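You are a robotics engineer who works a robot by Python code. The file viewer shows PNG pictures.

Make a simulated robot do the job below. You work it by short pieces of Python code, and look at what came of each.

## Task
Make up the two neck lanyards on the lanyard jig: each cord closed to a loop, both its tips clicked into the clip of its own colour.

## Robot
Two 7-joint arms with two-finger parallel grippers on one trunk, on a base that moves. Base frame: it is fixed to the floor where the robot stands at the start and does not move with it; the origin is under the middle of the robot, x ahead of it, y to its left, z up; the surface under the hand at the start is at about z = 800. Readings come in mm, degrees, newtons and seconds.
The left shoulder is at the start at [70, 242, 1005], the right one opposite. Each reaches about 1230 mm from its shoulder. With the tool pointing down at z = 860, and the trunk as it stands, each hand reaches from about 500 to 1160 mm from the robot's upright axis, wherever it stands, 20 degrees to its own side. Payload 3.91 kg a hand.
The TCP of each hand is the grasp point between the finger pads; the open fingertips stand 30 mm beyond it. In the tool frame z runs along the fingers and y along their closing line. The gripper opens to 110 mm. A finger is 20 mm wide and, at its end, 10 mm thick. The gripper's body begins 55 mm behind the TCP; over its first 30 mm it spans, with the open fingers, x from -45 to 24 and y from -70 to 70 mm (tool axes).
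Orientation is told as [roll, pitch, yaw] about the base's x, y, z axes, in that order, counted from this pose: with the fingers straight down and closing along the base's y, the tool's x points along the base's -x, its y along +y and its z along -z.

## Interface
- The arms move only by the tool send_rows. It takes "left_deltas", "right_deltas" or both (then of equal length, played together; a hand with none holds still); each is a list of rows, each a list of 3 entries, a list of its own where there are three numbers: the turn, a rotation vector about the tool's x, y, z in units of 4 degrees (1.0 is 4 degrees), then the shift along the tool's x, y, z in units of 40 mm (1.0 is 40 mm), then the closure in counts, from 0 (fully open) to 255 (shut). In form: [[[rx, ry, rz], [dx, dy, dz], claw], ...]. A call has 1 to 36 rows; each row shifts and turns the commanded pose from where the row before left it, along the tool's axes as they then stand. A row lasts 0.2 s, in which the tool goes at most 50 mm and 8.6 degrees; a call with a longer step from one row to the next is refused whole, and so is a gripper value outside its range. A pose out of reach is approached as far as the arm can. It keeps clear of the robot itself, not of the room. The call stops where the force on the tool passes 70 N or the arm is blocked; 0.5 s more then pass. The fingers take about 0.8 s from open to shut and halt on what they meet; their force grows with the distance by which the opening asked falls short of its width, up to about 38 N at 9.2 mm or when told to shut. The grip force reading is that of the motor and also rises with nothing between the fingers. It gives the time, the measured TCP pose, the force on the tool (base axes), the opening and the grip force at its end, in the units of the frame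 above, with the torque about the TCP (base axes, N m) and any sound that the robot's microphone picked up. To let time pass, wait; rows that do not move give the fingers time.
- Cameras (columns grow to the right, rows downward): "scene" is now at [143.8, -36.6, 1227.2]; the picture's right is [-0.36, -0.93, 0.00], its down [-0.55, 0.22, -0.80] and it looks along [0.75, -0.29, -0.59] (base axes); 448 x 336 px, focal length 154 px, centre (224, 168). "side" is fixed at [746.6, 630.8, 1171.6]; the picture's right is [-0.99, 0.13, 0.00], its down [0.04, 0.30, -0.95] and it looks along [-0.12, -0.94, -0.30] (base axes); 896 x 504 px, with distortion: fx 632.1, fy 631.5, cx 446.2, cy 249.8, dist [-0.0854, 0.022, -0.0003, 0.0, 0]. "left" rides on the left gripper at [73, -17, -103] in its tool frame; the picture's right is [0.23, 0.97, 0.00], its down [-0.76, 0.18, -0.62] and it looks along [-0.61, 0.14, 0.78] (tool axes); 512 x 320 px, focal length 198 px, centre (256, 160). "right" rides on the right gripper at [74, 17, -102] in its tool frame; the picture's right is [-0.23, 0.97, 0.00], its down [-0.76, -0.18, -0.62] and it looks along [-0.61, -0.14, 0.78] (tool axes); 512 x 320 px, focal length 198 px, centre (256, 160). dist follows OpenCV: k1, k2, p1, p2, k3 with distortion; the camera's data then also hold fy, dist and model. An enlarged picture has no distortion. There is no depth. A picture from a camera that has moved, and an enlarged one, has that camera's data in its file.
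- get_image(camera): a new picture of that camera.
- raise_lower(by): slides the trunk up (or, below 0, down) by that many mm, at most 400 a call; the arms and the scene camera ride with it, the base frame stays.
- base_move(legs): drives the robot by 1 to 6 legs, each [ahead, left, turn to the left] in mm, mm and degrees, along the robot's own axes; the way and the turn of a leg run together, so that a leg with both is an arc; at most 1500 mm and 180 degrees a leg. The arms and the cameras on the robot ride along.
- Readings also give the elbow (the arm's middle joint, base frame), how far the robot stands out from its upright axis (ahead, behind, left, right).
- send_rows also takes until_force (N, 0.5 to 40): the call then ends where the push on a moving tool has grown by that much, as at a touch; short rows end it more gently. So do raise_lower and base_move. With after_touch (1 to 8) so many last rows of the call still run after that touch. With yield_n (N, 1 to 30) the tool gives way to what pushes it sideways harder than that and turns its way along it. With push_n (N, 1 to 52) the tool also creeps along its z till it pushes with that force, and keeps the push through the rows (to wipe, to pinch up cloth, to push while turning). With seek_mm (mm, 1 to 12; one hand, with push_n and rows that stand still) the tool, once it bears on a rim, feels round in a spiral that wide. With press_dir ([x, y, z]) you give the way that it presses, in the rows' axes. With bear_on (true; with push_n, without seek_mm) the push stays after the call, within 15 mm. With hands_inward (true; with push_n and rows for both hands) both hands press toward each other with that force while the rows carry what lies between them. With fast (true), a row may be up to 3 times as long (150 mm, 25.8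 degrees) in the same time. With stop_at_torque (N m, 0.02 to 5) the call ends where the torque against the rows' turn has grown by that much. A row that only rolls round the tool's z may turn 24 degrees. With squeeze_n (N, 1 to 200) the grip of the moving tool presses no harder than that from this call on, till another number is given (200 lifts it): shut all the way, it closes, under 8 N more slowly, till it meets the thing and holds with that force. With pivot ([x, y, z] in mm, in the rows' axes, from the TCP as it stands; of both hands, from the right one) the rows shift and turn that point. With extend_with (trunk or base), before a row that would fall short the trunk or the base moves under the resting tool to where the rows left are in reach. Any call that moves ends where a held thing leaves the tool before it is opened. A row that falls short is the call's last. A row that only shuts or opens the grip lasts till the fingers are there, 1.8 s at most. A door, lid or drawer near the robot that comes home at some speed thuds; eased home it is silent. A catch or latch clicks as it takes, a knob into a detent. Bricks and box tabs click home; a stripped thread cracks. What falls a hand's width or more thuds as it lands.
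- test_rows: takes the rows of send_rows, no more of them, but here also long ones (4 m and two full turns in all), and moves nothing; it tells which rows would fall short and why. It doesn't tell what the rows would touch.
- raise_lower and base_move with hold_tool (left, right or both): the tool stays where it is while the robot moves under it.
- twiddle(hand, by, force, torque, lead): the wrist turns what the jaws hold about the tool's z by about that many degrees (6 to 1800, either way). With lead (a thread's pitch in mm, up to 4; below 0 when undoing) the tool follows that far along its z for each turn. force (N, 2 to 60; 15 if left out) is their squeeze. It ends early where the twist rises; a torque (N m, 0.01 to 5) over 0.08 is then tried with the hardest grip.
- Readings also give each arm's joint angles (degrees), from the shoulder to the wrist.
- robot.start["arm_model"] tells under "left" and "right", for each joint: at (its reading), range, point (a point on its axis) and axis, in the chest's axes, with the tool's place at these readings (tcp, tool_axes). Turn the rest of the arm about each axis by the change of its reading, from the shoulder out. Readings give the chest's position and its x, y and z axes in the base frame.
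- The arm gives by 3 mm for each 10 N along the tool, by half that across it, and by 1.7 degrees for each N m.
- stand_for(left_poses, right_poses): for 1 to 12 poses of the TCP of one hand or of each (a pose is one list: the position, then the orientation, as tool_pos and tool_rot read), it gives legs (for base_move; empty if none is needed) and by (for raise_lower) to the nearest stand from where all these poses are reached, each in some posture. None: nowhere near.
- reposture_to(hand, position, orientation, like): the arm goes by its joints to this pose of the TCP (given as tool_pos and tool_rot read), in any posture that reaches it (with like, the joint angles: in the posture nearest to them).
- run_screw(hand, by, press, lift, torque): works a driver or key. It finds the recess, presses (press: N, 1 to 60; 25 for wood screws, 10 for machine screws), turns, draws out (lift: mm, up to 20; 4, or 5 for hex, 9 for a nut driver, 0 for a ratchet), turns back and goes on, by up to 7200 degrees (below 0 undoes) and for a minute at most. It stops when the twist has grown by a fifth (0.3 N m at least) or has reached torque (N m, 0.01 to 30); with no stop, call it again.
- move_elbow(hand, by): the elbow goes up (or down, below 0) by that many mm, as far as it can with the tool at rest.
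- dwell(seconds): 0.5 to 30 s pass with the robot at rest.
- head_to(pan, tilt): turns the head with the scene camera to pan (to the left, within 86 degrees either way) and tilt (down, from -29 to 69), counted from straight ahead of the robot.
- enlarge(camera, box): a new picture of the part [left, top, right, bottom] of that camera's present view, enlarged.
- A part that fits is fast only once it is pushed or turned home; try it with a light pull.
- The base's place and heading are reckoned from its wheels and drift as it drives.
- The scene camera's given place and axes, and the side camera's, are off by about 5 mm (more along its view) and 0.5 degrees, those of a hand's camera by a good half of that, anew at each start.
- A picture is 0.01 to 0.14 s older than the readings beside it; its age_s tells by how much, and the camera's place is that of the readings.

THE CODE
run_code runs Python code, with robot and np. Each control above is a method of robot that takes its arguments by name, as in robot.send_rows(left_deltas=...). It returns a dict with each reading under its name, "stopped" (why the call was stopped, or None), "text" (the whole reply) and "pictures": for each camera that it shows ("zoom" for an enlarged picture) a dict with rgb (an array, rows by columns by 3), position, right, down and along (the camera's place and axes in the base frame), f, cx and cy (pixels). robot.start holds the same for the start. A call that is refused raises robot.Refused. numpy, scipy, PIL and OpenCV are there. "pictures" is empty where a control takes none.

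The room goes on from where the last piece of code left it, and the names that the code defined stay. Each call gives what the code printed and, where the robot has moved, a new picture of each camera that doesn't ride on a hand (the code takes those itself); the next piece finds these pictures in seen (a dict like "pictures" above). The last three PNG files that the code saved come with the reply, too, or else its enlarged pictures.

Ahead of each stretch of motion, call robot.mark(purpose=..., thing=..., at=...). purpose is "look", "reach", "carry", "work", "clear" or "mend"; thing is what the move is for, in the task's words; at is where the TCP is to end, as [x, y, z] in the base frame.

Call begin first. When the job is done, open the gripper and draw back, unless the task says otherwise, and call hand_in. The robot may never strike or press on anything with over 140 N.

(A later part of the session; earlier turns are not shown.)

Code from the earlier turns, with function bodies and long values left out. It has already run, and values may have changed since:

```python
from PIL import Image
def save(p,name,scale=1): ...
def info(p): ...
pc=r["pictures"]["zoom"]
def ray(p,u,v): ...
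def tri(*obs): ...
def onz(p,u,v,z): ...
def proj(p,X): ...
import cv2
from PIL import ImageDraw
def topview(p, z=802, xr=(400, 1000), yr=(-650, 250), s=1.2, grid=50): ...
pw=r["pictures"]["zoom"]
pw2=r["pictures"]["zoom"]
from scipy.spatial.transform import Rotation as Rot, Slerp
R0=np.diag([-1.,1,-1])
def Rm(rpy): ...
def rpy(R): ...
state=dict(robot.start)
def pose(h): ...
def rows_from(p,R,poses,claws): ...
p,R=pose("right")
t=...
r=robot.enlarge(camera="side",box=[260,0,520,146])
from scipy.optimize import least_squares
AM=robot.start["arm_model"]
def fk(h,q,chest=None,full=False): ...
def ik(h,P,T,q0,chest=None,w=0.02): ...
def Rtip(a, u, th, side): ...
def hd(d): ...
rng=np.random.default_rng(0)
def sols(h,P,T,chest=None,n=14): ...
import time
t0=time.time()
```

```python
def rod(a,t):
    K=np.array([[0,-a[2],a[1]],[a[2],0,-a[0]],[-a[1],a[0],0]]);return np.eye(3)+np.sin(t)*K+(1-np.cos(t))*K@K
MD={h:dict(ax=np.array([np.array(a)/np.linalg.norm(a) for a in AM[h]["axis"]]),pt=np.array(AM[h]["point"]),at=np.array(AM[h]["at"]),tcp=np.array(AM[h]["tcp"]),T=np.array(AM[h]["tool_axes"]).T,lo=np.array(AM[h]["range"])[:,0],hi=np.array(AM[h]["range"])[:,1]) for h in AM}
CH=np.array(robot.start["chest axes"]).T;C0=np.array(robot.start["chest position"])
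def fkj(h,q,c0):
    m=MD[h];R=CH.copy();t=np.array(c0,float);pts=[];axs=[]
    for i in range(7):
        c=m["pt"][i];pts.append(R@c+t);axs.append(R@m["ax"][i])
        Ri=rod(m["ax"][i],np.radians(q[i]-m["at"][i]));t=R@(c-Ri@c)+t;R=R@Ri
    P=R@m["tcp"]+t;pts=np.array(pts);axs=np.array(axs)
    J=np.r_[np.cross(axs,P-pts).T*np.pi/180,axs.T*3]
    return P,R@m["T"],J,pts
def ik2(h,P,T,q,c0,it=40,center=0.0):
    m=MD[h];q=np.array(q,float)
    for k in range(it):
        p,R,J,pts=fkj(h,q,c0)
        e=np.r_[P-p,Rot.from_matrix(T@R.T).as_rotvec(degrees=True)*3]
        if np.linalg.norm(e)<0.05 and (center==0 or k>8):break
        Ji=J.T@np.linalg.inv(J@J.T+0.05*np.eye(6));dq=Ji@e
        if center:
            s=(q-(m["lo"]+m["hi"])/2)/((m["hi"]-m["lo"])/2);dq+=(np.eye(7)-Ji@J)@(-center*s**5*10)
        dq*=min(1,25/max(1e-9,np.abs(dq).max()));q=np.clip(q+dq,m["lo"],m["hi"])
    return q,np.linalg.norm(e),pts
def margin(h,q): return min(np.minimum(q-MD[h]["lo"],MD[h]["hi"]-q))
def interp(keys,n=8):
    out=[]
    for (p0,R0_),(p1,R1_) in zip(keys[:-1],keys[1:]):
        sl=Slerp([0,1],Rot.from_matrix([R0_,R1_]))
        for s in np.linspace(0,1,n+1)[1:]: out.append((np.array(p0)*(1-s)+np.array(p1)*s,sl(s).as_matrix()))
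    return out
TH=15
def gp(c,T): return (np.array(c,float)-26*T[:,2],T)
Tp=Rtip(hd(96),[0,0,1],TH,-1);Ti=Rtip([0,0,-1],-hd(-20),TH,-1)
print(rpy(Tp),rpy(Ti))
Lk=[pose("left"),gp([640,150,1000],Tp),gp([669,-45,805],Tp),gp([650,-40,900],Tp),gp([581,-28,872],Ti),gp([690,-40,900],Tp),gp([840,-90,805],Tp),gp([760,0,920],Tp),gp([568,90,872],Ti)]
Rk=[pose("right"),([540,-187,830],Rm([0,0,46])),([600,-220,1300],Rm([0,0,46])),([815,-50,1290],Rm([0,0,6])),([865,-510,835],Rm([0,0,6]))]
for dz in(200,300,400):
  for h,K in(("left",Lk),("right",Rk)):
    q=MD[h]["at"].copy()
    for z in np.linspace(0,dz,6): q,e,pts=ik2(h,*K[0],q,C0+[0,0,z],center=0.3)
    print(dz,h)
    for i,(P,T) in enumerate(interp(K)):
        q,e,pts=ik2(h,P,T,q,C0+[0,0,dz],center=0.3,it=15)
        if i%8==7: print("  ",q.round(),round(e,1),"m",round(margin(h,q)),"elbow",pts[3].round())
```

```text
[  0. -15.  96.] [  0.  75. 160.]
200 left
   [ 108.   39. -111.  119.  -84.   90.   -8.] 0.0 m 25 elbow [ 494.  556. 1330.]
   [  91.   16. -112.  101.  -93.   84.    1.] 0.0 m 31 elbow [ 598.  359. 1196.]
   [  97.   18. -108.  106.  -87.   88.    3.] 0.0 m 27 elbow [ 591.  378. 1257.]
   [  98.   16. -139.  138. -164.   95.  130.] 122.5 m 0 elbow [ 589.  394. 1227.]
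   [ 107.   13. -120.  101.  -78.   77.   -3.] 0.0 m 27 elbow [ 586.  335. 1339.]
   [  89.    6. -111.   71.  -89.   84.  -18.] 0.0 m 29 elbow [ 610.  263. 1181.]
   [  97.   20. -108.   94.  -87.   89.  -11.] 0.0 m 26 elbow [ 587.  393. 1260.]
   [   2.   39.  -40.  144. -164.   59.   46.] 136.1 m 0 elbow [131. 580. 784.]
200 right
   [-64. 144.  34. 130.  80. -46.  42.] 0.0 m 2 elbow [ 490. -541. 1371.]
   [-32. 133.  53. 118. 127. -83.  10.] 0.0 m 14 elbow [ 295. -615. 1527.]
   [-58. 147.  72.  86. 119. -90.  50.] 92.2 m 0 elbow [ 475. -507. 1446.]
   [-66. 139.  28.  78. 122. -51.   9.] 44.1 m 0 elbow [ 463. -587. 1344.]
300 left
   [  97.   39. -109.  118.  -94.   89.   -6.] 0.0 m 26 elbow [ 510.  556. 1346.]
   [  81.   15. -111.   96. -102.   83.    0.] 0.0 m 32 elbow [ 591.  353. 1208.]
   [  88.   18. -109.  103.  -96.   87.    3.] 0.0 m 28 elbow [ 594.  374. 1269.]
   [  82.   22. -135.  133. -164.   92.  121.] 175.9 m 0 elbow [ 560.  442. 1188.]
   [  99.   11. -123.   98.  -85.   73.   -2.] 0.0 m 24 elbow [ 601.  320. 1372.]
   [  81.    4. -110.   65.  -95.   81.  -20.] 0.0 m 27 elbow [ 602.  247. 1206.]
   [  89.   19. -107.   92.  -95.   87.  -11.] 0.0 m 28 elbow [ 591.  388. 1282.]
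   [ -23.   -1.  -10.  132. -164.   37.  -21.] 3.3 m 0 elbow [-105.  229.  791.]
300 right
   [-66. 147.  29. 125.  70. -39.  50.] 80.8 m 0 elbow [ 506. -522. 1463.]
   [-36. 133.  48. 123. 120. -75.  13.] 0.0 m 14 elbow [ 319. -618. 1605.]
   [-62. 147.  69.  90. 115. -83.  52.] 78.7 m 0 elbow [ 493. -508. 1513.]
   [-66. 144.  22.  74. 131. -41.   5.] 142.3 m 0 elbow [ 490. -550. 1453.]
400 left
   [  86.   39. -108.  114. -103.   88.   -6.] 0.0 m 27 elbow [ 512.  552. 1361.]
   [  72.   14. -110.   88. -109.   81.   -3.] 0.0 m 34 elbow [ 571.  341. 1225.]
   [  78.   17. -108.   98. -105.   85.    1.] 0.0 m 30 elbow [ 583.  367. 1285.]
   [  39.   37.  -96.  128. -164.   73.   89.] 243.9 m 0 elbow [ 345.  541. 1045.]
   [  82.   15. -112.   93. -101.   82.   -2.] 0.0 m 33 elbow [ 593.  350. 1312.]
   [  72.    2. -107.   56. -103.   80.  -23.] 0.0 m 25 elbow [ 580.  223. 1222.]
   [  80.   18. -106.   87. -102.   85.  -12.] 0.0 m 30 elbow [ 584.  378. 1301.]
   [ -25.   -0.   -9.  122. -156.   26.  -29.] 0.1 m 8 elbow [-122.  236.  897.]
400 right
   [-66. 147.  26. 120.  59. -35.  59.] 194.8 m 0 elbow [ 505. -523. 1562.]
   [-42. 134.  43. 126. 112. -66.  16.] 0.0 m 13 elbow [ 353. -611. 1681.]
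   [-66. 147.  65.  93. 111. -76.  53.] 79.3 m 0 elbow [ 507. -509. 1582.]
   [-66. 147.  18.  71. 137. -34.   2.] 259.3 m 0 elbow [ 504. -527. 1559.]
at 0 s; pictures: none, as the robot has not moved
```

```python
def track(h,keys,q,c0,n=8,center=0.6):
    res=[];mm=999;ee=0;jump=0
    for i,(P,T) in enumerate(interp(keys,n)):
        q1,e,pts=ik2(h,P,T,q,c0,center=center,it=20);jump=max(jump,np.abs(q1-q).max());q=q1
        mm=min(mm,margin(h,q));ee=max(ee,e)
    return q,pts,round(mm),round(ee,1),round(jump)
for dx,dy,dz in((0,0,200),(0,0,350),(-120,0,200),(-120,0,330),(-120,-120,250)):
  c0=C0+[dx,dy,dz]
  for th,head in((15,-20),(15,-35),(25,-35),(25,-50),(25,-65)):
    Tp=Rtip(hd(96),[0,0,1],th,-1);Ti=Rtip([0,0,-1],-hd(head),th,-1);Tm=Rtip([0,0,-1],-hd(-80),th,-1)
    q,e,pts=ik2("left",*gp([669,-45,805],Tp),[88,16,-110,98,-95,84,0],c0,center=0.6)
    a=track("left",[gp([669,-45,805],Tp),gp([581,-28,872],Ti)],q,c0,16)
    b=track("left",[gp([669,-45,805],Tp),gp([660,-30,900],Tm),gp([581,-28,872],Ti)],q,c0,10)
    print((dx,dy,dz),th,head,"| direct",a[0].round(),a[1][3].round(),a[2:],"| pitch first",b[0].round(),b[1][3].round(),b[2:])
for u,v in((80,168),(33,297),(335,172)): print(onz(robot.start["pictures"]["scene"],u,v,800))
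```

```text
(0, 0, 200) 15 -20 | direct [ 110.   -2. -147.  136. -164.   97.  154.] [ 587.  202. 1358.] (0, np.float64(114.8), 39) | pitch first [ -22.  -23.  -16.  136. -164.   49.  -36.] [-85.  22. 733.] (0, np.float64(32.7), 25)
(0, 0, 200) 15 -35 | direct [ -12.   -3.  -20.  136. -163.   54.  -22.] [ -4. 199. 668.] (0, np.float64(22.4), 23) | pitch first [ -12.   -5.  -19.  136. -162.   55.  -24.] [-10. 181. 671.] (2, np.float64(0.2), 23)
(0, 0, 200) 25 -35 | direct [   9.   24.  -40.  137. -164.   63.   21.] [179. 444. 713.] (0, np.float64(41.3), 22) | pitch first [  -4.    5.  -26.  137. -164.   67.   -5.] [ 69. 277. 663.] (0, np.float64(24.4), 15)
(0, 0, 200) 25 -50 | direct [  16.   34.  -44.  135. -155.   53.   15.] [228. 523. 768.] (9, np.float64(0.1), 13) | pitch first [   7.   23.  -32.  135. -151.   60.   -1.] [162. 435. 705.] (9, np.float64(0.1), 10)
(0, 0, 200) 25 -65 | direct [  30.   44.  -55.  131. -134.   40.    6.] [295. 595. 860.] (13, np.float64(0.1), 9) | pitch first [  23.   40.  -47.  131. -132.   45.   -1.] [266. 568. 817.] (13, np.float64(0.1), 9)
(0, 0, 350) 15 -20 | direct [ -26.  -22.  -11.  123. -160.   33.  -46.] [-114.   34.  888.] (0, np.float64(121.8), 65) | pitch first [ 36.  37. -90. 123. -39. -67. -92.] [340. 538. 989.] (21, np.float64(0.1), 24)
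(0, 0, 350) 15 -35 | direct [ -19.   -6.  -15.  123. -149.   39.  -41.] [-74. 181. 835.] (0, np.float64(16.3), 21) | pitch first [ 42.  42. -94. 123. -38. -50. -91.] [ 352.  577. 1035.] (21, np.float64(0.1), 19)
(0, 0, 350) 25 -35 | direct [ -16.   -2.  -18.  125. -163.   49.  -25.] [-43. 213. 824.] (0, np.float64(33.8), 27) | pitch first [ -17.   -5.  -17.  125. -162.   50.  -29.] [-50. 189. 828.] (2, np.float64(0.2), 17)
(0, 0, 350) 25 -50 | direct [  -3.   21.  -31.  123. -149.   44.  -15.] [ 73. 423. 842.] (9, np.float64(0.1), 12) | pitch first [  -7.   14.  -25.  123. -146.   49.  -24.] [ 39. 363. 826.] (18, np.float64(0.1), 16)
(0, 0, 350) 25 -65 | direct [  15.   38.  -50.  120. -130.   33.  -15.] [207. 556. 933.] (24, np.float64(0.1), 8) | pitch first [  11.   36.  -45.  120. -128.   36.  -20.] [185. 537. 913.] (24, np.float64(0.1), 16)
(-120, 0, 200) 15 -20 | direct [  33.   33.  -62.  127. -164.   64.   60.] [224. 507. 818.] (0, np.float64(133.7), 10) | pitch first [  -6.  -23.  -11.  125. -164.   51.  -29.] [-65.  25. 708.] (0, np.float64(44.7), 29)
(-120, 0, 200) 15 -35 | direct [   5.    7.  -24.  124. -162.   50.   -6.] [ 34. 301. 672.] (0, np.float64(0.8), 16) | pitch first [   3.    1.  -19.  124. -160.   53.  -15.] [ 11. 242. 665.] (4, np.float64(0.2), 23)
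(-120, 0, 200) 25 -35 | direct [  27.   30.  -48.  124. -164.   56.   32.] [191. 493. 789.] (0, np.float64(13.4), 16) | pitch first [  15.   18.  -33.  124. -164.   61.   11.] [114. 387. 708.] (0, np.float64(1.9), 15)
(-120, 0, 200) 25 -50 | direct [  32.   36.  -51.  122. -147.   45.   17.] [211. 540. 834.] (17, np.float64(0.1), 11) | pitch first [  25.   31.  -42.  122. -144.   50.    8.] [177. 497. 783.] (20, np.float64(0.1), 10)
(-120, 0, 200) 25 -65 | direct [  48.   44.  -68.  117. -122.   30.    2.] [268. 593. 941.] (27, np.float64(0.1), 6) | pitch first [  45.   43.  -64.  117. -121.   32.   -0.] [258. 587. 922.] (27, np.float64(0.1), 9)
(-120, 0, 330) 15 -20 | direct [ -11.  -22.   -7.  114. -164.   37.  -38.] [-107.   37.  836.] (0, np.float64(70.9), 37) | pitch first [ 50.  35. -94. 114. -29. -62. -87.] [ 303.  525. 1036.] (30, np.float64(0.1), 28)
(-120, 0, 330) 15 -35 | direct [  -4.   -1.  -17.  114. -152.   40.  -29.] [-52. 228. 792.] (2, np.float64(0.2), 15) | pitch first [ 56.  39. -98. 114. -32. -45. -83.] [ 310.  558. 1080.] (30, np.float64(0.1), 25)
(-120, 0, 330) 25 -35 | direct [   4.   11.  -28.  115. -164.   48.   -3.] [ 17. 335. 804.] (0, np.float64(9.0), 18) | pitch first [   0.    4.  -21.  115. -162.   50.  -14.] [-13. 268. 794.] (2, np.float64(0.2), 18)
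(-120, 0, 330) 25 -50 | direct [  16.   28.  -42.  113. -145.   39.   -3.] [115. 478. 874.] (18, np.float64(0.1), 11) | pitch first [  12.   23.  -35.  113. -143.   43.  -11.] [ 85. 439. 847.] (21, np.float64(0.1), 12)
(-120, 0, 330) 25 -65 | direct [  37.   40.  -66.  108. -119.   25.  -13.] [224. 567. 997.] (31, np.float64(0.1), 5) | pitch first [  36.   40.  -64.  108. -119.   25.  -14.] [218. 564. 990.] (33, np.float64(0.1), 12)
(-120, -120, 250) 15 -20 | direct [  -6.   -7.   -5.  125. -163.   48.  -23.] [-69.  55. 716.] (0, np.float64(18.9), 21) | pitch first [ 58.  50. -96. 125. -24. -58. -85.] [ 267.  513. 1054.] (19, np.float64(0.1), 28)
(-120, -120, 250) 15 -35 | direct [  -0.   17.  -15.  123. -146.   43.  -15.] [-15. 270. 733.] (13, np.float64(0.1), 14) | pitch first [  64.   54. -101.  123.  -29.  -39.  -81.] [ 259.  539. 1095.] (21, np.float64(0.1), 24)
(-120, -120, 250) 25 -35 | direct [  11.   34.  -31.  124. -155.   47.   13.] [ 73. 410. 811.] (9, np.float64(0.1), 14) | pitch first [   6.   24.  -22.  124. -152.   53.    0.] [ 36. 335. 763.] (12, np.float64(0.1), 18)
(-120, -120, 250) 25 -50 | direct [  25.   48.  -47.  120. -135.   33.    6.] [137. 506. 919.] (24, np.float64(0.1), 10) | pitch first [  22.   46.  -43.  120. -133.   35.    3.] [125. 493. 900.] (24, np.float64(0.1), 13)
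(-120, -120, 250) 25 -65 | direct [ 50.  56. -75. 115. -98.  19. -22.] [ 210.  550. 1047.] (29, np.float64(0.0), 6) | pitch first [ 50.  56. -75. 115. -98.  18. -22.] [ 211.  550. 1048.] (29, np.float64(0.0), 10)
[925.2 377.9 800. ]
[391.9 314.6 800. ]
[ 472.5 -700.2  800. ]
at 0 s; pictures: none, as the robot has not moved
```

```python
sc=robot.start["pictures"]["scene"]
r=robot.enlarge(camera="scene",box=[260,140,448,281]); pz=r["pictures"]["zoom"]; save(pz,"a.png",2)
r=robot.enlarge(camera="side",box=[600,300,896,467]); pz2=r["pictures"]["zoom"]; save(pz2,"b.png",1)
print("wall foot",onz(sc,440,232,0),onz(sc,345,180,0))
for dx,dy,dz in((-100,-170,250),(-130,-170,270),(-100,-130,300)):
  c0=C0+[dx,dy,dz];print(dx,dy,dz)
  th=22;Tp=Rtip(hd(96),[0,0,1],th,-1);Ti=Rtip([0,0,-1],-hd(-45),th,-1)
  Tl=Rot.from_rotvec(np.radians(-35)*hd(6)).as_matrix()@Rm([0,0,6])
  K=[(pose("left")[0]+[dx,dy,dz],pose("left")[1]),([540,-187,830],Rm([0,0,46])),([600,-220,1300],Rm([0,0,46])),([815,-50,1290],Rm([0,0,6])),(np.array([860,-500,805])-30*Tl[:,2],Tl),gp([669,-45,805],Tp),gp([581,-28,872],Ti),gp([840,-80,805],Tp),gp([568,90,872],Ti)]
  q=MD["left"]["at"].copy()
  for k0,k1 in zip(K[:-1],K[1:]):
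    q,pts,mm,ee,jj=track("left",[k0,k1],q,c0,14);print("   ",np.round(k1[0]),q.round(),pts[3].round(),mm,ee,jj)
```

```text
wall foot [  158.8 -2028.      0. ] [  930.7 -1913.8     0. ]
-100 -170 250
    [ 540 -187  830] [  81.   27. -106.  108. -104.   74.  -49.] [ 460.  285. 1167.] 15 0.1 20
    [ 600 -220 1300] [116.  23. -97.  99. -66.  90. -60.] [ 431.  251. 1476.] 25 0.0 3
    [ 815  -50 1290] [ 111.   26. -101.   72.  -72.   95. -129.] [ 440.  277. 1429.] 20 0.1 5
    [ 858. -483.  830.] [  71.  -11.  -82.   32.  -83.   55. -142.] [ 465.  -66. 1085.] 12 0.1 10
    [670. -55. 829.] [  84.   27. -109.   92. -103.   90.  -16.] [ 462.  288. 1188.] 19 0.0 16
    [564. -11. 882.] [  13.   48.  -34.  123. -137.   32.    4.] [ 83. 460. 892.] 21 0.1 13
    [841. -90. 829.] [  80.   13. -102.   59. -104.   91.  -35.] [ 495.  161. 1154.] 23 0.1 9
    [551. 107. 882.] [  17.   67.  -43.  122. -125.   14.    3.] [  62.  563. 1042.] 22 0.1 15
-130 -170 270
    [ 540 -187  830] [  80.   26. -105.  104. -104.   73.  -53.] [ 431.  277. 1174.] 15 0.1 20
    [ 600 -220 1300] [114.  22. -98.  96. -68.  90. -62.] [ 411.  244. 1479.] 25 0.0 3
    [ 815  -50 1290] [ 109.   24. -100.   67.  -73.   94. -132.] [ 423.  258. 1432.] 21 0.1 5
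    [ 858. -483.  830.] [  72.  -23.  -76.    4.  -79.   58. -160.] [ 417. -127. 1112.] 0 9.3 22
    [670. -55. 829.] [  71.  -23.  -74.    2.  -76.   75. -172.] [ 391. -172. 1101.] 0 710.2 44
    [564. -11. 882.] [  88.  -23.  -85.    2.  -87.  115. -172.] [ 422. -173. 1259.] 0 912.0 76
    [841. -90. 829.] [  84.  -23.  -86.    2.  -87.   72. -172.] [ 420. -173. 1224.] 0 608.7 6
    [551. 107. 882.] [  76.  -23.  -88.    2.  -89.  115. -172.] [ 408. -173. 1158.] 0 690.2 28
-100 -130 300
    [ 540 -187  830] [  77.   22. -106.  103. -107.   73.  -48.] [ 469.  282. 1180.] 15 0.1 20
    [ 600 -220 1300] [112.  20. -97.  98. -69.  88. -57.] [ 454.  259. 1496.] 27 0.0 3
    [ 815  -50 1290] [ 108.   24. -100.   73.  -74.   92. -126.] [ 456.  298. 1453.] 23 0.0 5
    [ 858. -483.  830.] [  69.  -23.  -77.    7.  -80.   55. -156.] [ 437.  -88. 1118.] 0 17.8 20
    [670. -55. 829.] [  33.  -23.  -97.    2. -101.   58. -172.] [ 232. -132.  898.] 0 939.7 92
    [564. -11. 882.] [  86.  -23.  -87.    2.  -90.  115. -172.] [ 451. -133. 1272.] 0 1237.7 102
    [841. -90. 829.] [  85.  -23.  -85.    2.  -87.   73. -172.] [ 451. -133. 1264.] 0 597.8 5
    [551. 107. 882.] [  75.  -23.  -88.    2.  -89.  115. -172.] [ 437. -133. 1181.] 0 731.3 35
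at 0 s; pictures: a.png, b.png
```

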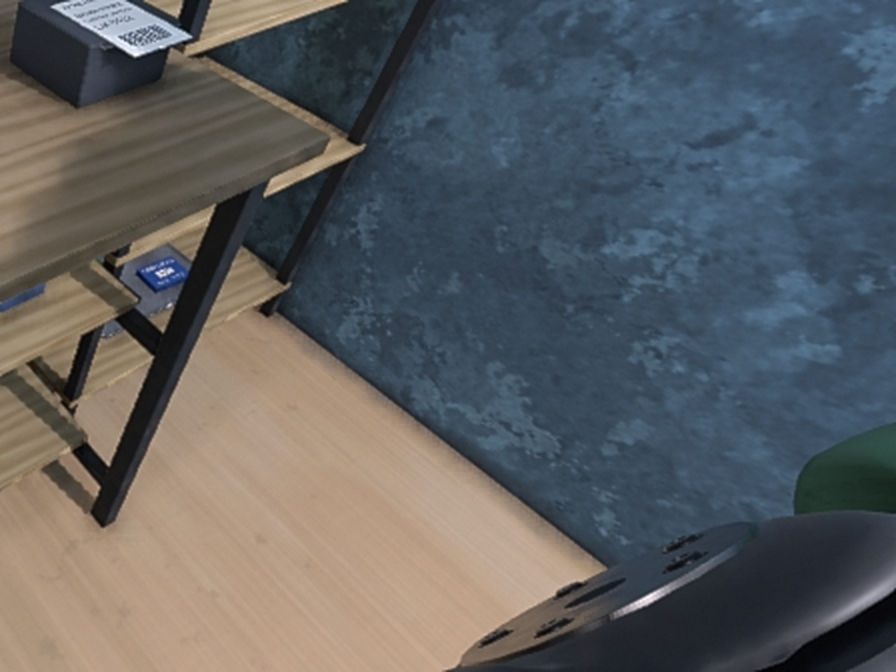

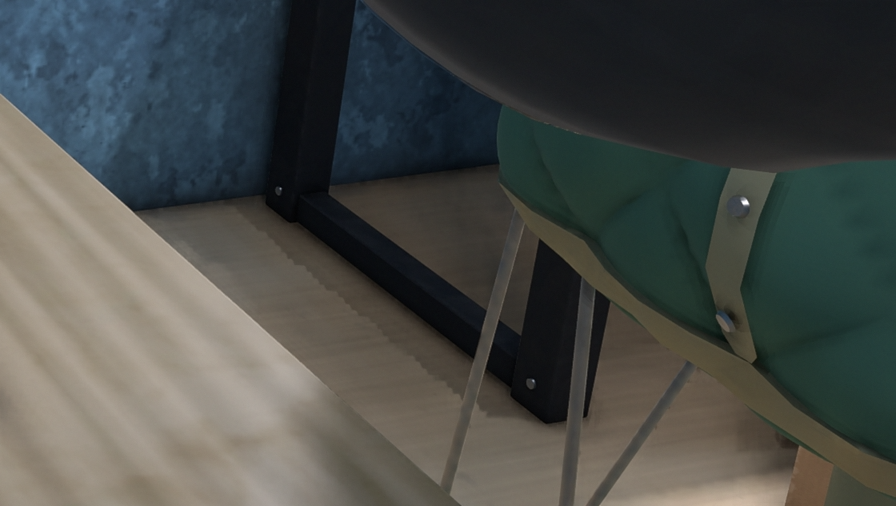

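```python
print(onz(pz2,550,421,0),onz(pz2,290,220,0),onz(pz2,140,211,0),onz(pz2,490,165,0))
print(onz(pz,105/2,524/2,0),onz(pz,268/2,314/2,0),onz(pz,600/2,565/2,0))
r=robot.enlarge(camera="scene",box=[224,168,448,336]); pz=r["pictures"]["zoom"]; save(pz,"a.png",2)
r=robot.enlarge(camera="side",box=[700,280,896,504]); pz3=r["pictures"]["zoom"]; save(pz3,"b.png",1)
T=Rtip([0,0,-1],-hd(-45),22,-1);Tp=Rtip(hd(96),[0,0,1],22,-1)
print(robot.stand_for(left_poses=[list(map(float,np.r_[gp(c,S)[0],rpy(S)])) for c,S in (([581,-28,872],T),([568,90,872],T),([669,-45,805],Tp),([840,-80,805],Tp))])["text"])
```

```text
[-534.6 -878.6    0. ] [ -481.  -1330.9     0. ] [ -294.3 -1379.9     0. ] [ -841.2 -1441.4     0. ]
[ 526.5 -670.3    0. ] [  757.7 -1269.1     0. ] [  193.8 -1351.1     0. ]
legs: [[0.0, -150.0, 0.0]]
by: 100.0
at 0 s; pictures: scene, side, a.png, b.png
```

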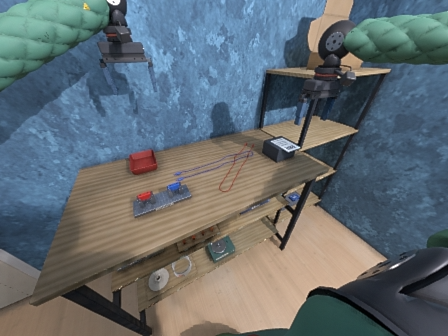

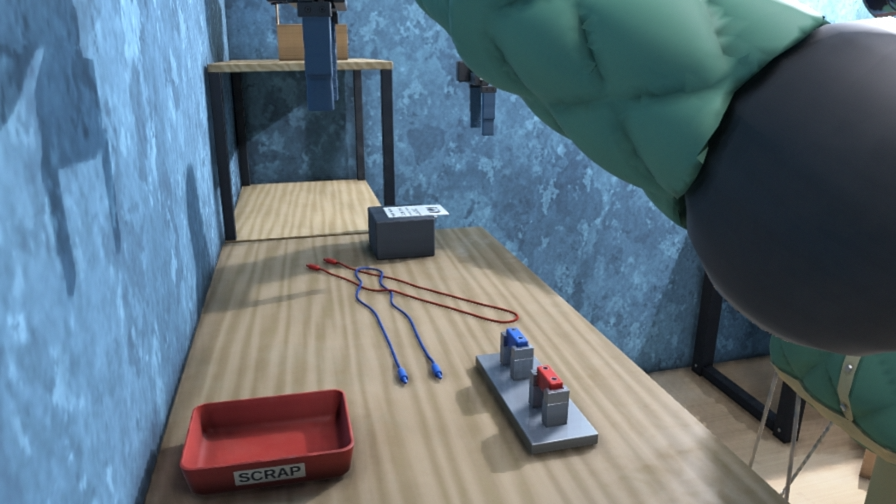

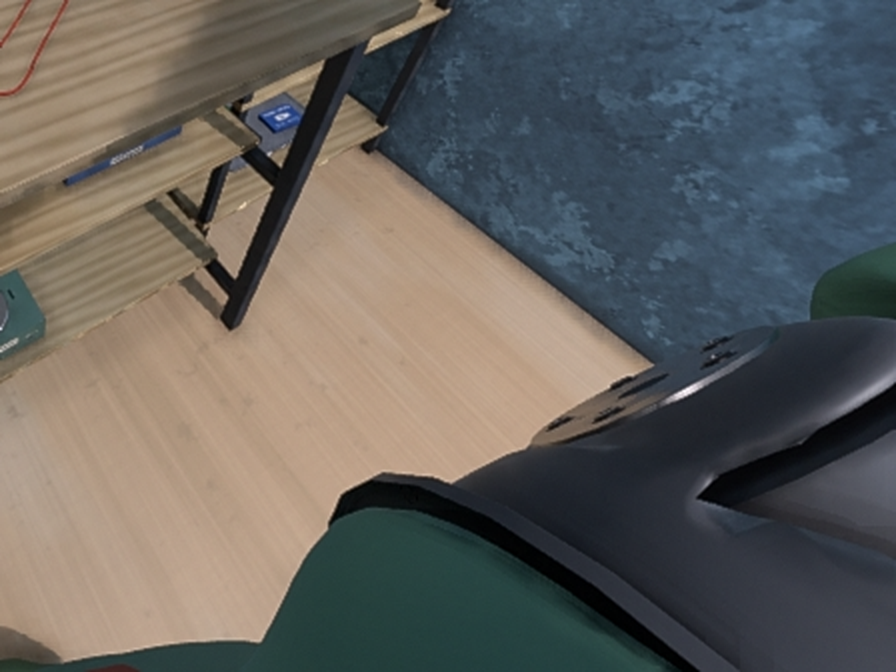

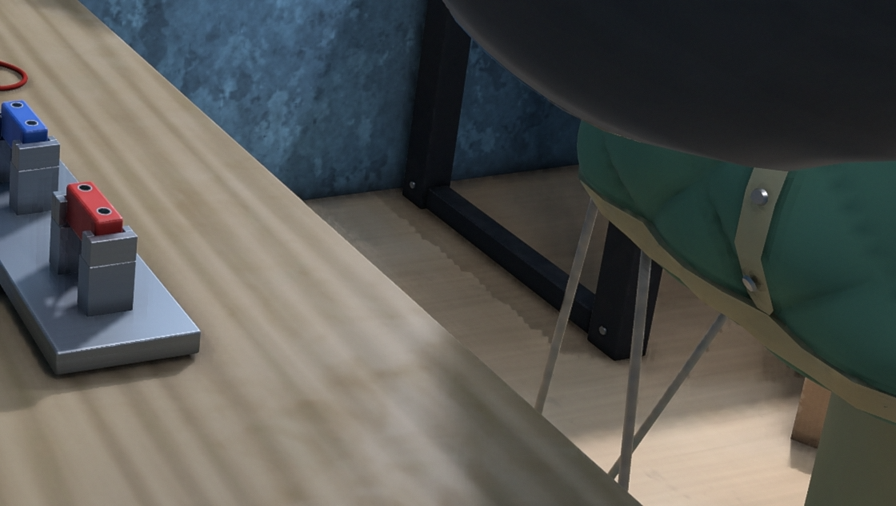

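```python
def upd(r):
    for k,v in r.items():
        if k not in("pictures","text"): state[k]=v
    return r
def show(r,h="left"):
    print("t",r.get("t"),"stopped",r.get("stopped"),"pos",r[h+"_tool_pos"],"rot",r[h+"_tool_rot"],"F",r[h+"_force"],"M",r[h+"_moment"],"w",r[h+"_width"],"g",r[h+"_gripper_force"],"q",r[h+"_joint angles"],"elbow",r[h+"_elbow"])
    extra=[l for l in r["text"].split("\n") if not l.startswith(("left_","right_","t:","trunk","robot x","stands","chest","head"))]
    if extra: print("   ",extra)
robot.mark(purpose="reach",thing="red cord",at=[540,-187,830])
r=upd(robot.base_move(legs=[[-80,-190,0]])); print(r["text"])
r=upd(robot.raise_lower(by=240,hold_tool="left")); print(r["text"])
```

```text
t: 2.5
left_tool_pos: [693.3, -157.6, 1151.1]
left_tool_rot: [0.1, 0.2, -0.1]
left_force: [0.2, -0.2, 0.9]
left_moment: [-0.01, -0.03, 0.0]
left_width: 109.9
left_gripper_force: 0.1
left_joint angles: [102.5, 24.8, -69.8, 87.8, -78.9, 115.3, -112.5]
left_elbow: [479.1, 243.8, 1128.1]
right_tool_pos: [441.1, -703.9, 1058.6]
right_tool_rot: [0.1, 0.1, 0.0]
right_force: [-0.4, 0.4, -0.3]
right_moment: [-0.02, 0.01, 0.0]
right_width: 110.2
right_gripper_force: 0.1
right_joint angles: [9.2, 113.5, 6.5, 121.3, 117.9, -90.8, 31.0]
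right_elbow: [-14.2, -929.5, 1227.9]
trunk travel left (down, up): [-450.0, 490.0]
robot x, y, heading: [-82.0, -192.4, -0.1]
stands out: [836.0, 270.0, 529.0, 838.0]
chest position: [-74.0, -194.7, 1004.9]
chest axes: [[1.0, -0.0024, -0.0079], [0.0024, 1.0, 0.0029], [0.0079, -0.0029, 1.0]]
head pan, tilt: [-21.3, 36.0]
t: 6.6
left_tool_pos: [693.4, -157.9, 1150.9]
left_tool_rot: [0.1, 0.2, -0.1]
left_force: [-0.4, 0.3, -0.8]
left_moment: [0.02, -0.02, 0.03]
left_width: 109.9
left_gripper_force: 0.0
left_joint angles: [88.3, 29.8, -76.6, 99.0, -89.8, 102.5, -110.9]
left_elbow: [475.5, 287.4, 1236.5]
right_tool_pos: [441.1, -704.4, 1297.6]
right_tool_rot: [0.1, 0.1, 0.0]
right_force: [0.7, -0.3, -0.2]
right_moment: [0.0, -0.04, -0.02]
right_width: 110.2
right_gripper_force: 0.1
right_joint angles: [9.6, 113.4, 6.4, 121.4, 118.0, -91.1, 31.1]
right_elbow: [-14.1, -927.7, 1464.2]
trunk travel left (down, up): [-690.0, 250.0]
robot x, y, heading: [-82.0, -192.3, -0.1]
stands out: [833.0, 270.0, 563.0, 839.0]
chest position: [-71.9, -194.6, 1242.6]
chest axes: [[1.0, -0.0023, -0.0079], [0.0023, 1.0, 0.0029], [0.0079, -0.0029, 1.0]]
head pan, tilt: [-21.3, 36.0]
at 7 s; pictures: scene, side
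```

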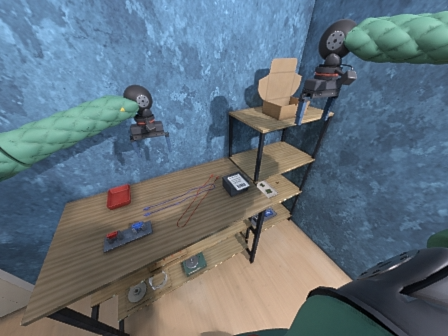

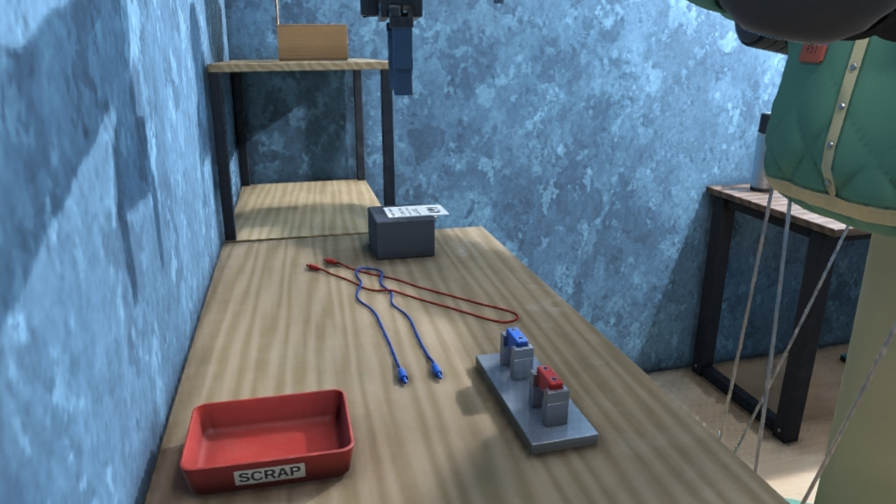

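```python
from scipy.interpolate import CubicSpline
def claw(w): return float(np.clip(255*(1-w/110.),0,255))
cmd={"left":pose("left")};cw={"left":0}
def path(keys,v=40,wv=7.0,ease=True,nmin=2,blend=0.3):
    # keys: list of (p,R); corners rounded; returns poses, one per row
    dense=[keys[0]]+interp(keys,40);P=np.array([d[0] for d in dense],float);Rs=Rot.from_matrix([d[1] for d in dense])
    if len(keys)>2 and blend>0:
        k=int(40*blend);Pn=P.copy();Rn=[]
        for i in range(len(P)):
            m=min(k,i,len(P)-1-i);Pn[i]=P[i-m:i+m+1].mean(0);Rn.append(Rs[i-m:i+m+1].mean().as_matrix())
        P=Pn;Rs=Rot.from_matrix(Rn)
    ds=np.maximum(np.linalg.norm(np.diff(P,axis=0),axis=1)/v,np.degrees((Rs[:-1].inv()*Rs[1:]).magnitude())/wv)+1e-9
    s=np.r_[0,np.cumsum(ds)];L=s[-1]
    if ease:
        n=max(nmin,int(np.ceil(L+min(L,2.0))));w=np.minimum(1,np.minimum(np.arange(n)+0.7,(n-np.arange(n)-0.5))/2.5)
        while L*w.max()/w.sum()>1.02:
            n+=1;w=np.minimum(1,np.minimum(np.arange(n)+0.7,(n-np.arange(n)-0.5))/2.5)
    else:
        n=max(nmin,int(np.ceil(L)));w=np.ones(n)
    u=np.minimum(np.cumsum(w)/w.sum()*L,L);sl=Slerp(s,Rs)
    return [(np.array([np.interp(x,s,P[:,j]) for j in range(3)]),sl(x).as_matrix()) for x in u]
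def go(keys,width=None,v=40,wv=7.0,test=False,blend=0.3,wspan=(0,0.8),ease=True,extra=0,**kw):
    h="left";p,R=pose(h);ps=path([(p,R)]+keys,v,wv,blend=blend,ease=ease);ps+=[ps[-1]]*extra;n=len(ps)
    c1=cw[h] if width is None else claw(width)
    cs=[cw[h]+(c1-cw[h])*np.clip(((i+1)/n-wspan[0])/(wspan[1]-wspan[0]),0,1) for i in range(n)]
    rows=rows_from(p,R,ps,cs)
    if test:
        print(n,"rows",robot.test_rows(left_deltas=rows[:36])["text"]);return
    for i in range(0,n,36):
        r=upd(robot.send_rows(left_deltas=rows[i:i+36],**kw))
        if r["stopped"]: break
    cw[h]=c1;show(r);print("   target",np.round(keys[-1][0],1),rpy(keys[-1][1]),n,"rows");return r
def tst(keys):
    p,R=pose("left");print(robot.test_rows(left_deltas=rows_from(p,R,keys,[0]*len(keys)))["text"])
TH=22;Tp=Rtip(hd(96),[0,0,1],TH,-1);Ti=Rtip([0,0,-1],-hd(-45),TH,-1)
Tl=Rot.from_rotvec(np.radians(-35)*hd(6)).as_matrix()@Rm([0,0,6])
tst([([542,-181,830],Rm([0,0,46])),([600,-220,1300],Rm([0,0,46])),([815,-50,1290],Rm([0,0,6])),(np.array([860,-500,805])-30*Tl[:,2],Tl),gp([669,-45,805],Tp),gp([581,-28,872],Ti)])
tst([gp([669,-45,805],Tp),gp([581,-28,872],Ti),gp([840,-80,805],Tp),gp([568,90,872],Ti)])
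robot.mark(purpose="reach",thing="red cord",at=[542,-181,830])
r=go([([560,-178,960],Rm([0,0,42])),([542,-181,875],Rm([0,0,46]))],width=26)
def cam(name="left",box=None,fn="a.png",scale=2):
    r=robot.get_image(camera=name) if box is None else robot.enlarge(camera=name,box=[int(b) for b in box])
    p=r["pictures"][name if box is None else "zoom"]
    if fn: save(p,fn,scale)
    return p
h1=cam()
```

```text
every row is in reach
every row is in reach
t 9.8 stopped None pos [542.8, -180.1, 877.6] rot [0.0, -0.2, 45.7] F [0.8, 0.4, -0.2] M [0.0, 0.0, 0.04] w 25.3 g 0.1 q [71.4, 32.9, -88.5, 115.9, -108.3, 89.0, -51.2] elbow [436.7, 312.3, 1093.2]
    ["left joints allow a turn about the tool's z of: [120.0, -230.0]"]
   target [ 542 -181  875] [ 0.  0. 46.] 11 rows
at 10 s; pictures: scene, side, a.png
```

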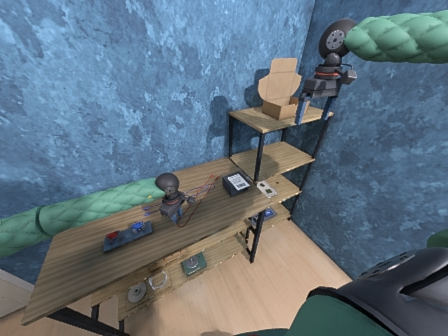

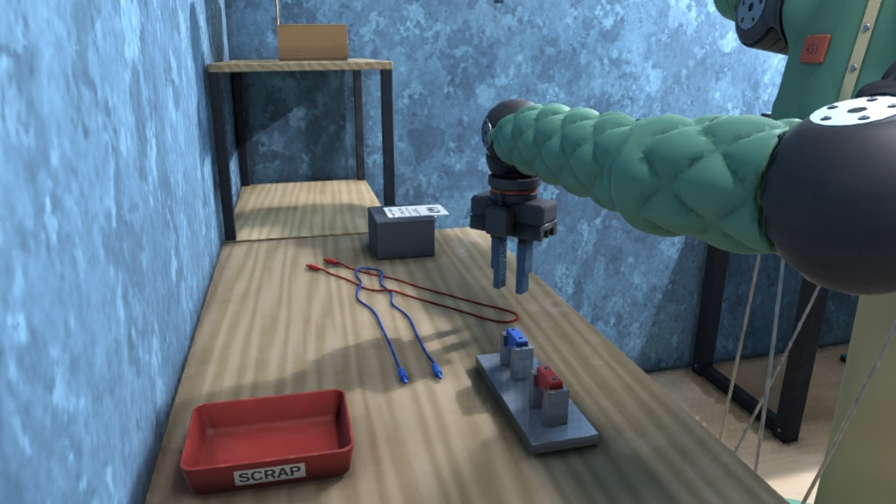

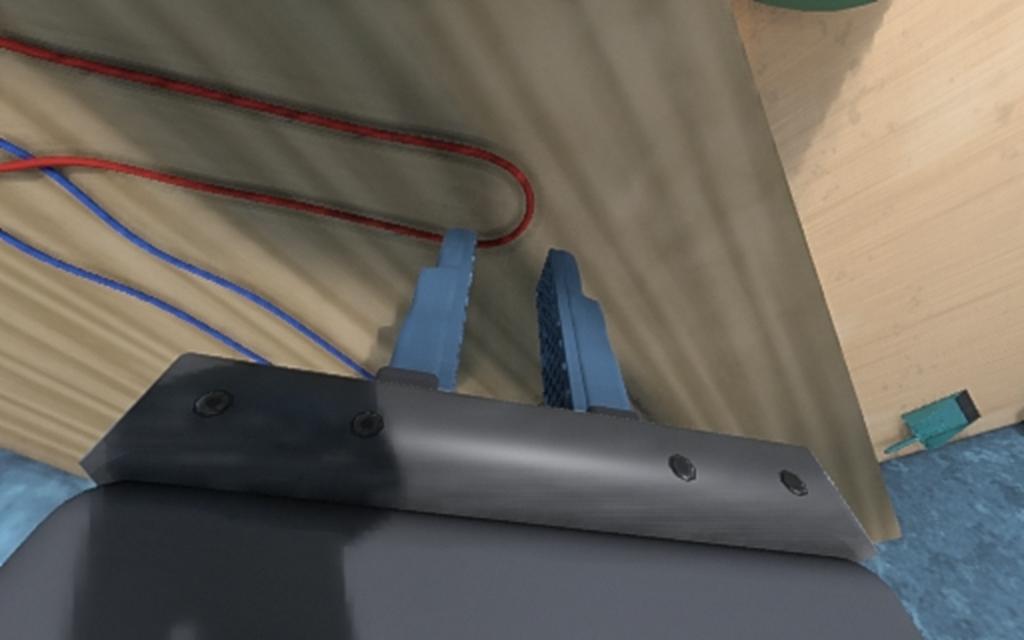

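```python
def fingers(p,fn="a.png",scale=1,w=None,extra=[]):
    P,R=pose("left");w=state["left_width"] if w is None else w
    im=Image.fromarray(p["rgb"].astype(np.uint8)).resize((int(p["rgb"].shape[1]*scale),int(p["rgb"].shape[0]*scale)),Image.LANCZOS);d=ImageDraw.Draw(im)
    def L(a,b,c=(255,255,0)): d.line([tuple((proj(p,P+R@np.array(a))+0.5)*scale),tuple((proj(p,P+R@np.array(b))+0.5)*scale)],fill=c)
    for s in(1,-1):
        y0=s*w/2;y1=s*(w/2+10)
        L([10,y0,30],[10,y1,30]);L([10,y0,30],[10,y0,0]);L([10,y1,30],[10,y1,5]);L([10,y0,30],[-10,y0,30]);L([-10,y0,30],[-10,y0,0])
    for X in extra:
        u,v=(proj(p,X)+0.5)*scale;d.line([(u-6,v),(u+6,v)],fill=(0,255,0));d.line([(u,v-6),(u,v+6)],fill=(0,255,0))
    im.save(fn)
z1=cam(box=[195,60,325,160],fn=None);info(z1);fingers(z1,"a.png",2,extra=[[542,-181,801.7]])
P,R=pose("left");print(R.T@(z1["position"]-P))
s1=cam("side",box=[470,255,560,330],fn=None);fingers(s1,"b.png",1)
```

```text
{'position': array([ 503.1, -245.9,  979.1]), 'right': array([-0.9,  0.5,  0. ]), 'down': array([0.4, 0.7, 0.6]), 'along': array([ 0.3,  0.5, -0.8]), 'f': 631.9, 'cx': 243.2, 'cy': 320.0, 'age_s': 0.05} (320, 512, 3)
[  74.5  -17.5 -101.8]
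at 10 s; pictures: a.png, b.png
```

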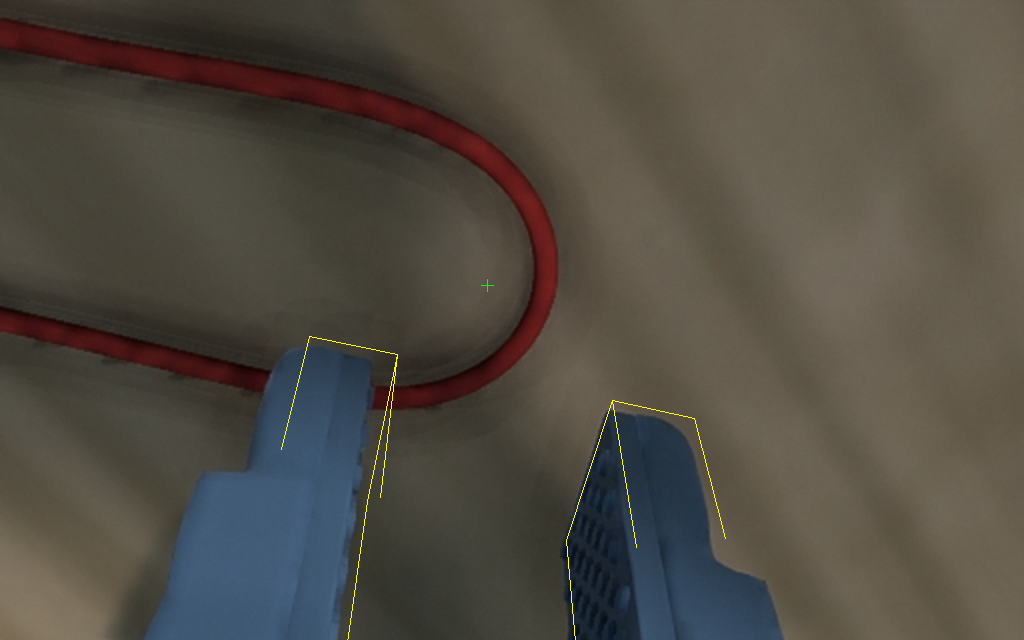

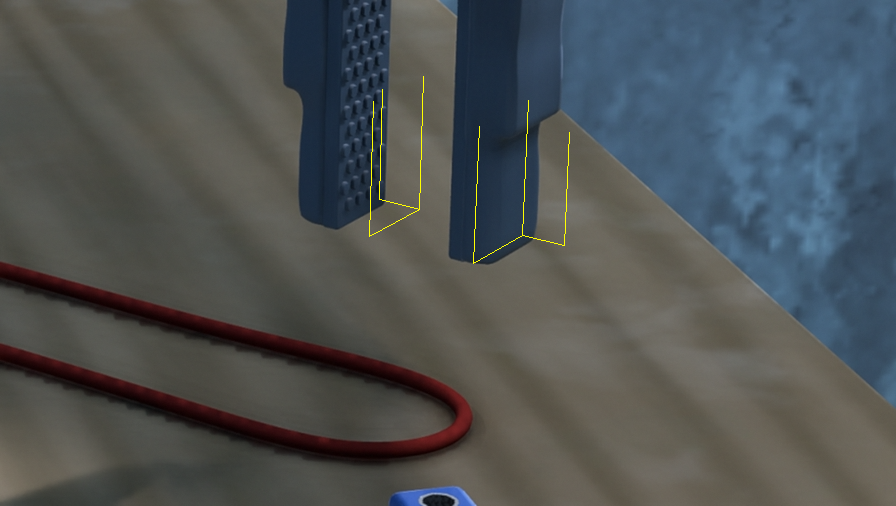

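```python
P,R=pose("left")
ap=onz(z1,544/2,288/2,801.7)+R[:,1]*1.4
print(ap,onz(z1,0,35/2,801.7),onz(z1,300/2,90/2,801.7),onz(z1,0,320/2,801.7),onz(z1,260/2,378/2,801.7))
Tg=Rm([0,0,46.5])
c=ap-R[:,1]*0.8
robot.mark(purpose="reach",thing="red cord",at=[float(c[0]),float(c[1]),830])
r=go([([c[0],c[1],838],Tg)],v=25)
r=go([([c[0],c[1],824],Tg)],v=2,ease=False,until_force=2.5)
z2=cam(box=[195,60,325,160],fn=None);fingers(z2,"a.png",2)
s2=cam("side",box=[480,285,550,335],fn="b.png",scale=1)
```

```text
[ 534.1 -175.2  801.7] [ 578.7 -242.8  801.7] [ 549.4 -217.1  801.7] [ 607.3 -213.8  801.7] [ 579.8 -186.1  801.7]
t 10.9 stopped None pos [532.9, -178.0, 837.2] rot [-0.1, 0.3, 46.8] F [-0.1, 0.5, 0.3] M [-0.01, -0.04, 0.0] w 25.3 g 0.1 q [69.0, 33.3, -90.6, 115.2, -111.2, 86.2, -50.5] elbow [429.6, 314.6, 1073.5]
    ["left joints allow a turn about the tool's z of: [120.0, -240.0]"]
   target [ 534.7 -175.8  838. ] [ 0.   0.  46.5] 4 rows
t 12.6 stopped stopped in row 6 (left hand): the force on the tool changed by as much as was asked; the commanded pose now lies on the row's line, as far along as the tool got pos [533.3, -176.2, 830.3] rot [-0.1, 0.3, 46.8] F [-1.4, 0.3, 1.4] M [-0.02, -0.01, 0.0] w 25.7 g 0.0 q [68.6, 33.3, -90.9, 114.9, -111.7, 85.8, -50.7] elbow [429.0, 314.9, 1072.4]
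    ["left joints allow a turn about the tool's z of: [120.0, -240.0]", "stopped in row 6 (left hand): the force on the tool changed by as much as was asked; the commanded pose now lies on the row's line, as far along as the tool got"]
   target [ 534.7 -175.8  824. ] [ 0.   0.  46.5] 7 rows
at 13 s; pictures: scene, side, a.png, b.png
```

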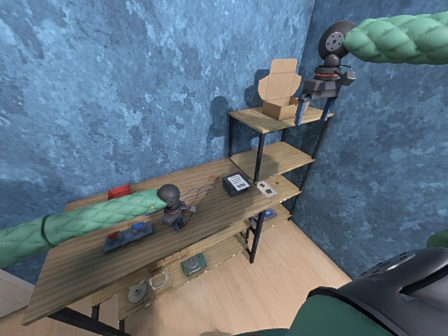

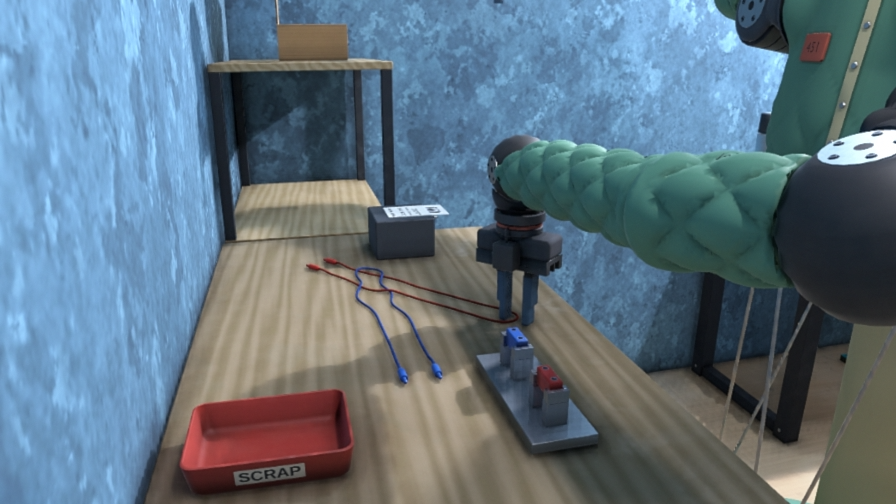

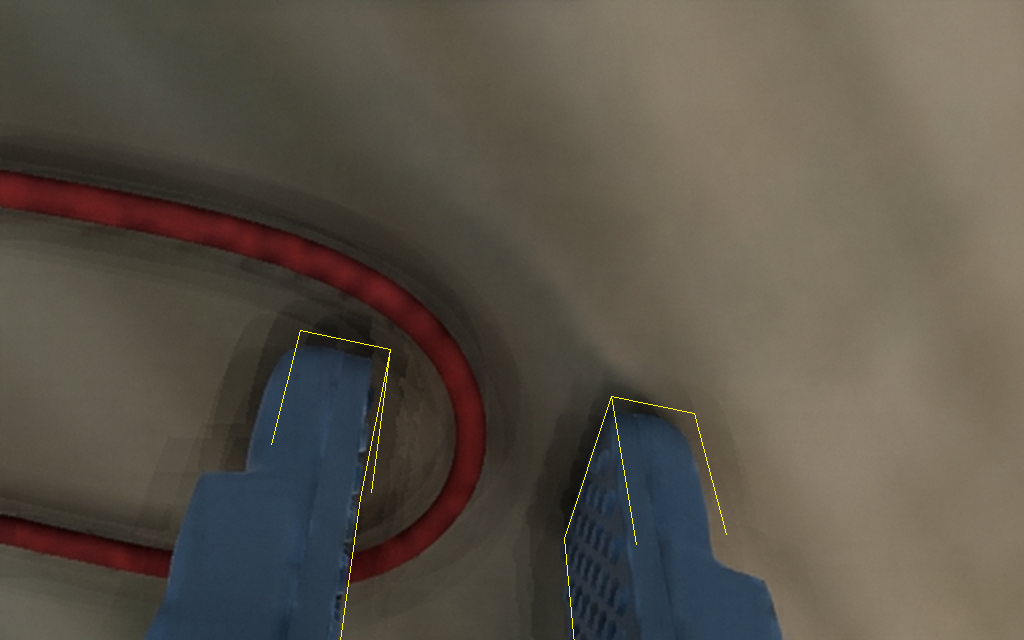

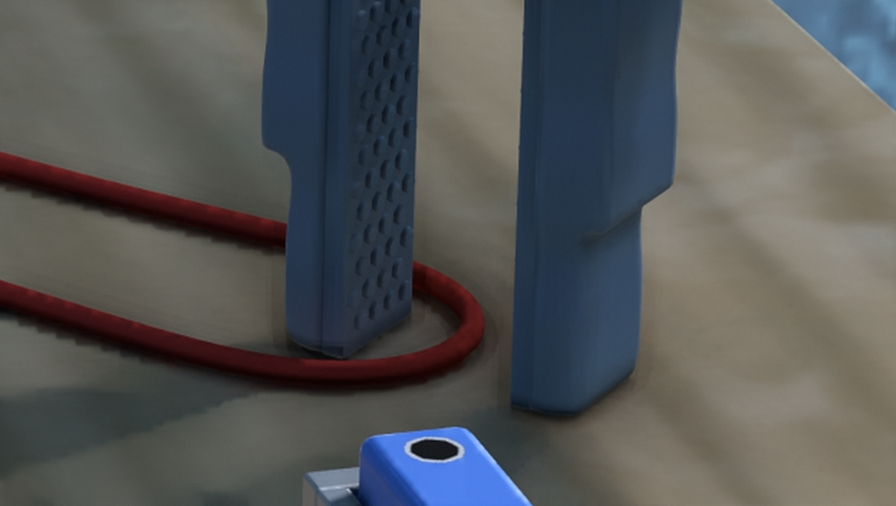

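```python
robot.mark(purpose="work",thing="red cord: draw it out of the blue cord",at=[540,-180,1130])
r=upd(robot.send_rows(left_deltas=[[[0,0,0],[0,0,-0.2/40],255],[[0,0,0],[0,0,0],255],[[0,0,0],[0,0,0],255]],squeeze_n=25));cw["left"]=255;show(r)
z2=cam(box=[195,60,325,160],fn="a.png")
```

```text
t 14.5 stopped None pos [534.9, -175.6, 829.8] rot [0.1, 0.1, 46.9] F [-0.2, -0.5, 0.6] M [0.02, 0.01, -0.02] w 2.1 g 25.0 q [68.7, 33.3, -90.9, 114.8, -111.8, 85.9, -50.7] elbow [430.1, 314.2, 1073.2]
    ["left joints allow a turn about the tool's z of: [120.0, -240.0]"]
at 15 s; pictures: scene, side, a.png
```

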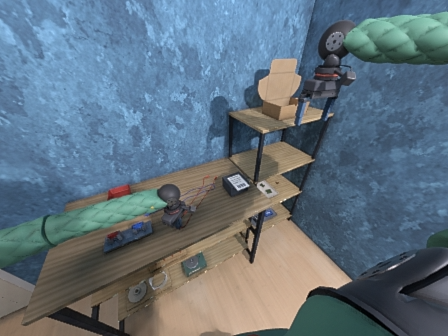

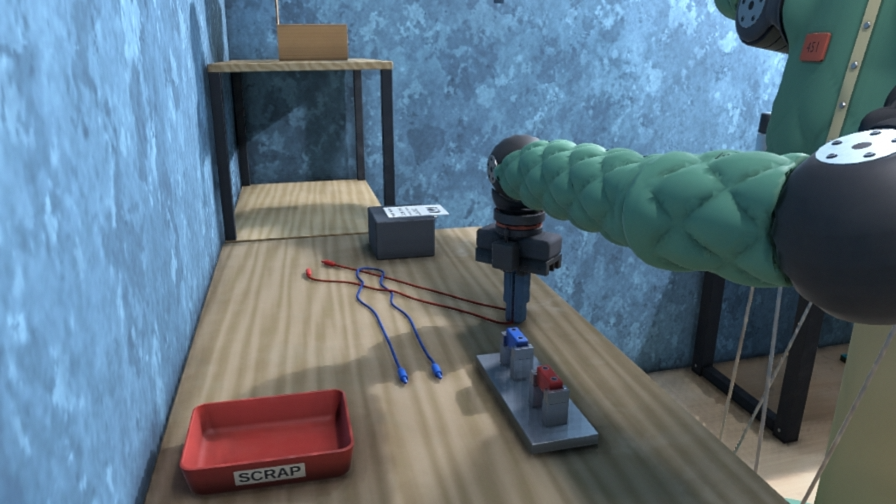

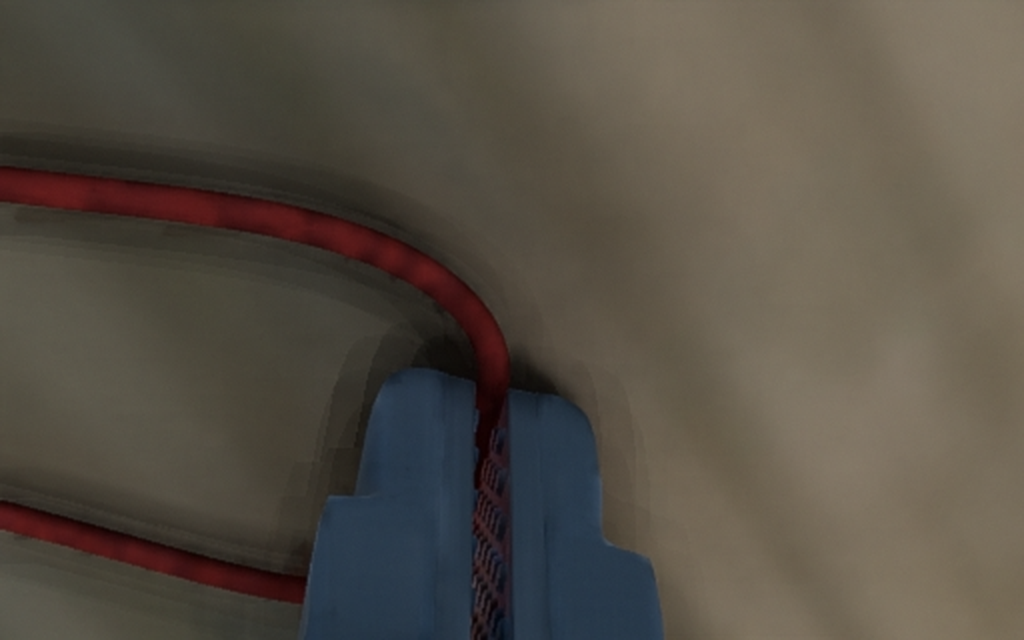

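```python
s3=cam("side",box=[290,240,430,320],fn="a.png",scale=1)
s4=cam("scene",box=[170,165,235,215],fn="b.png",scale=2)
```

```text
at 16 s; pictures: a.png, b.png
```

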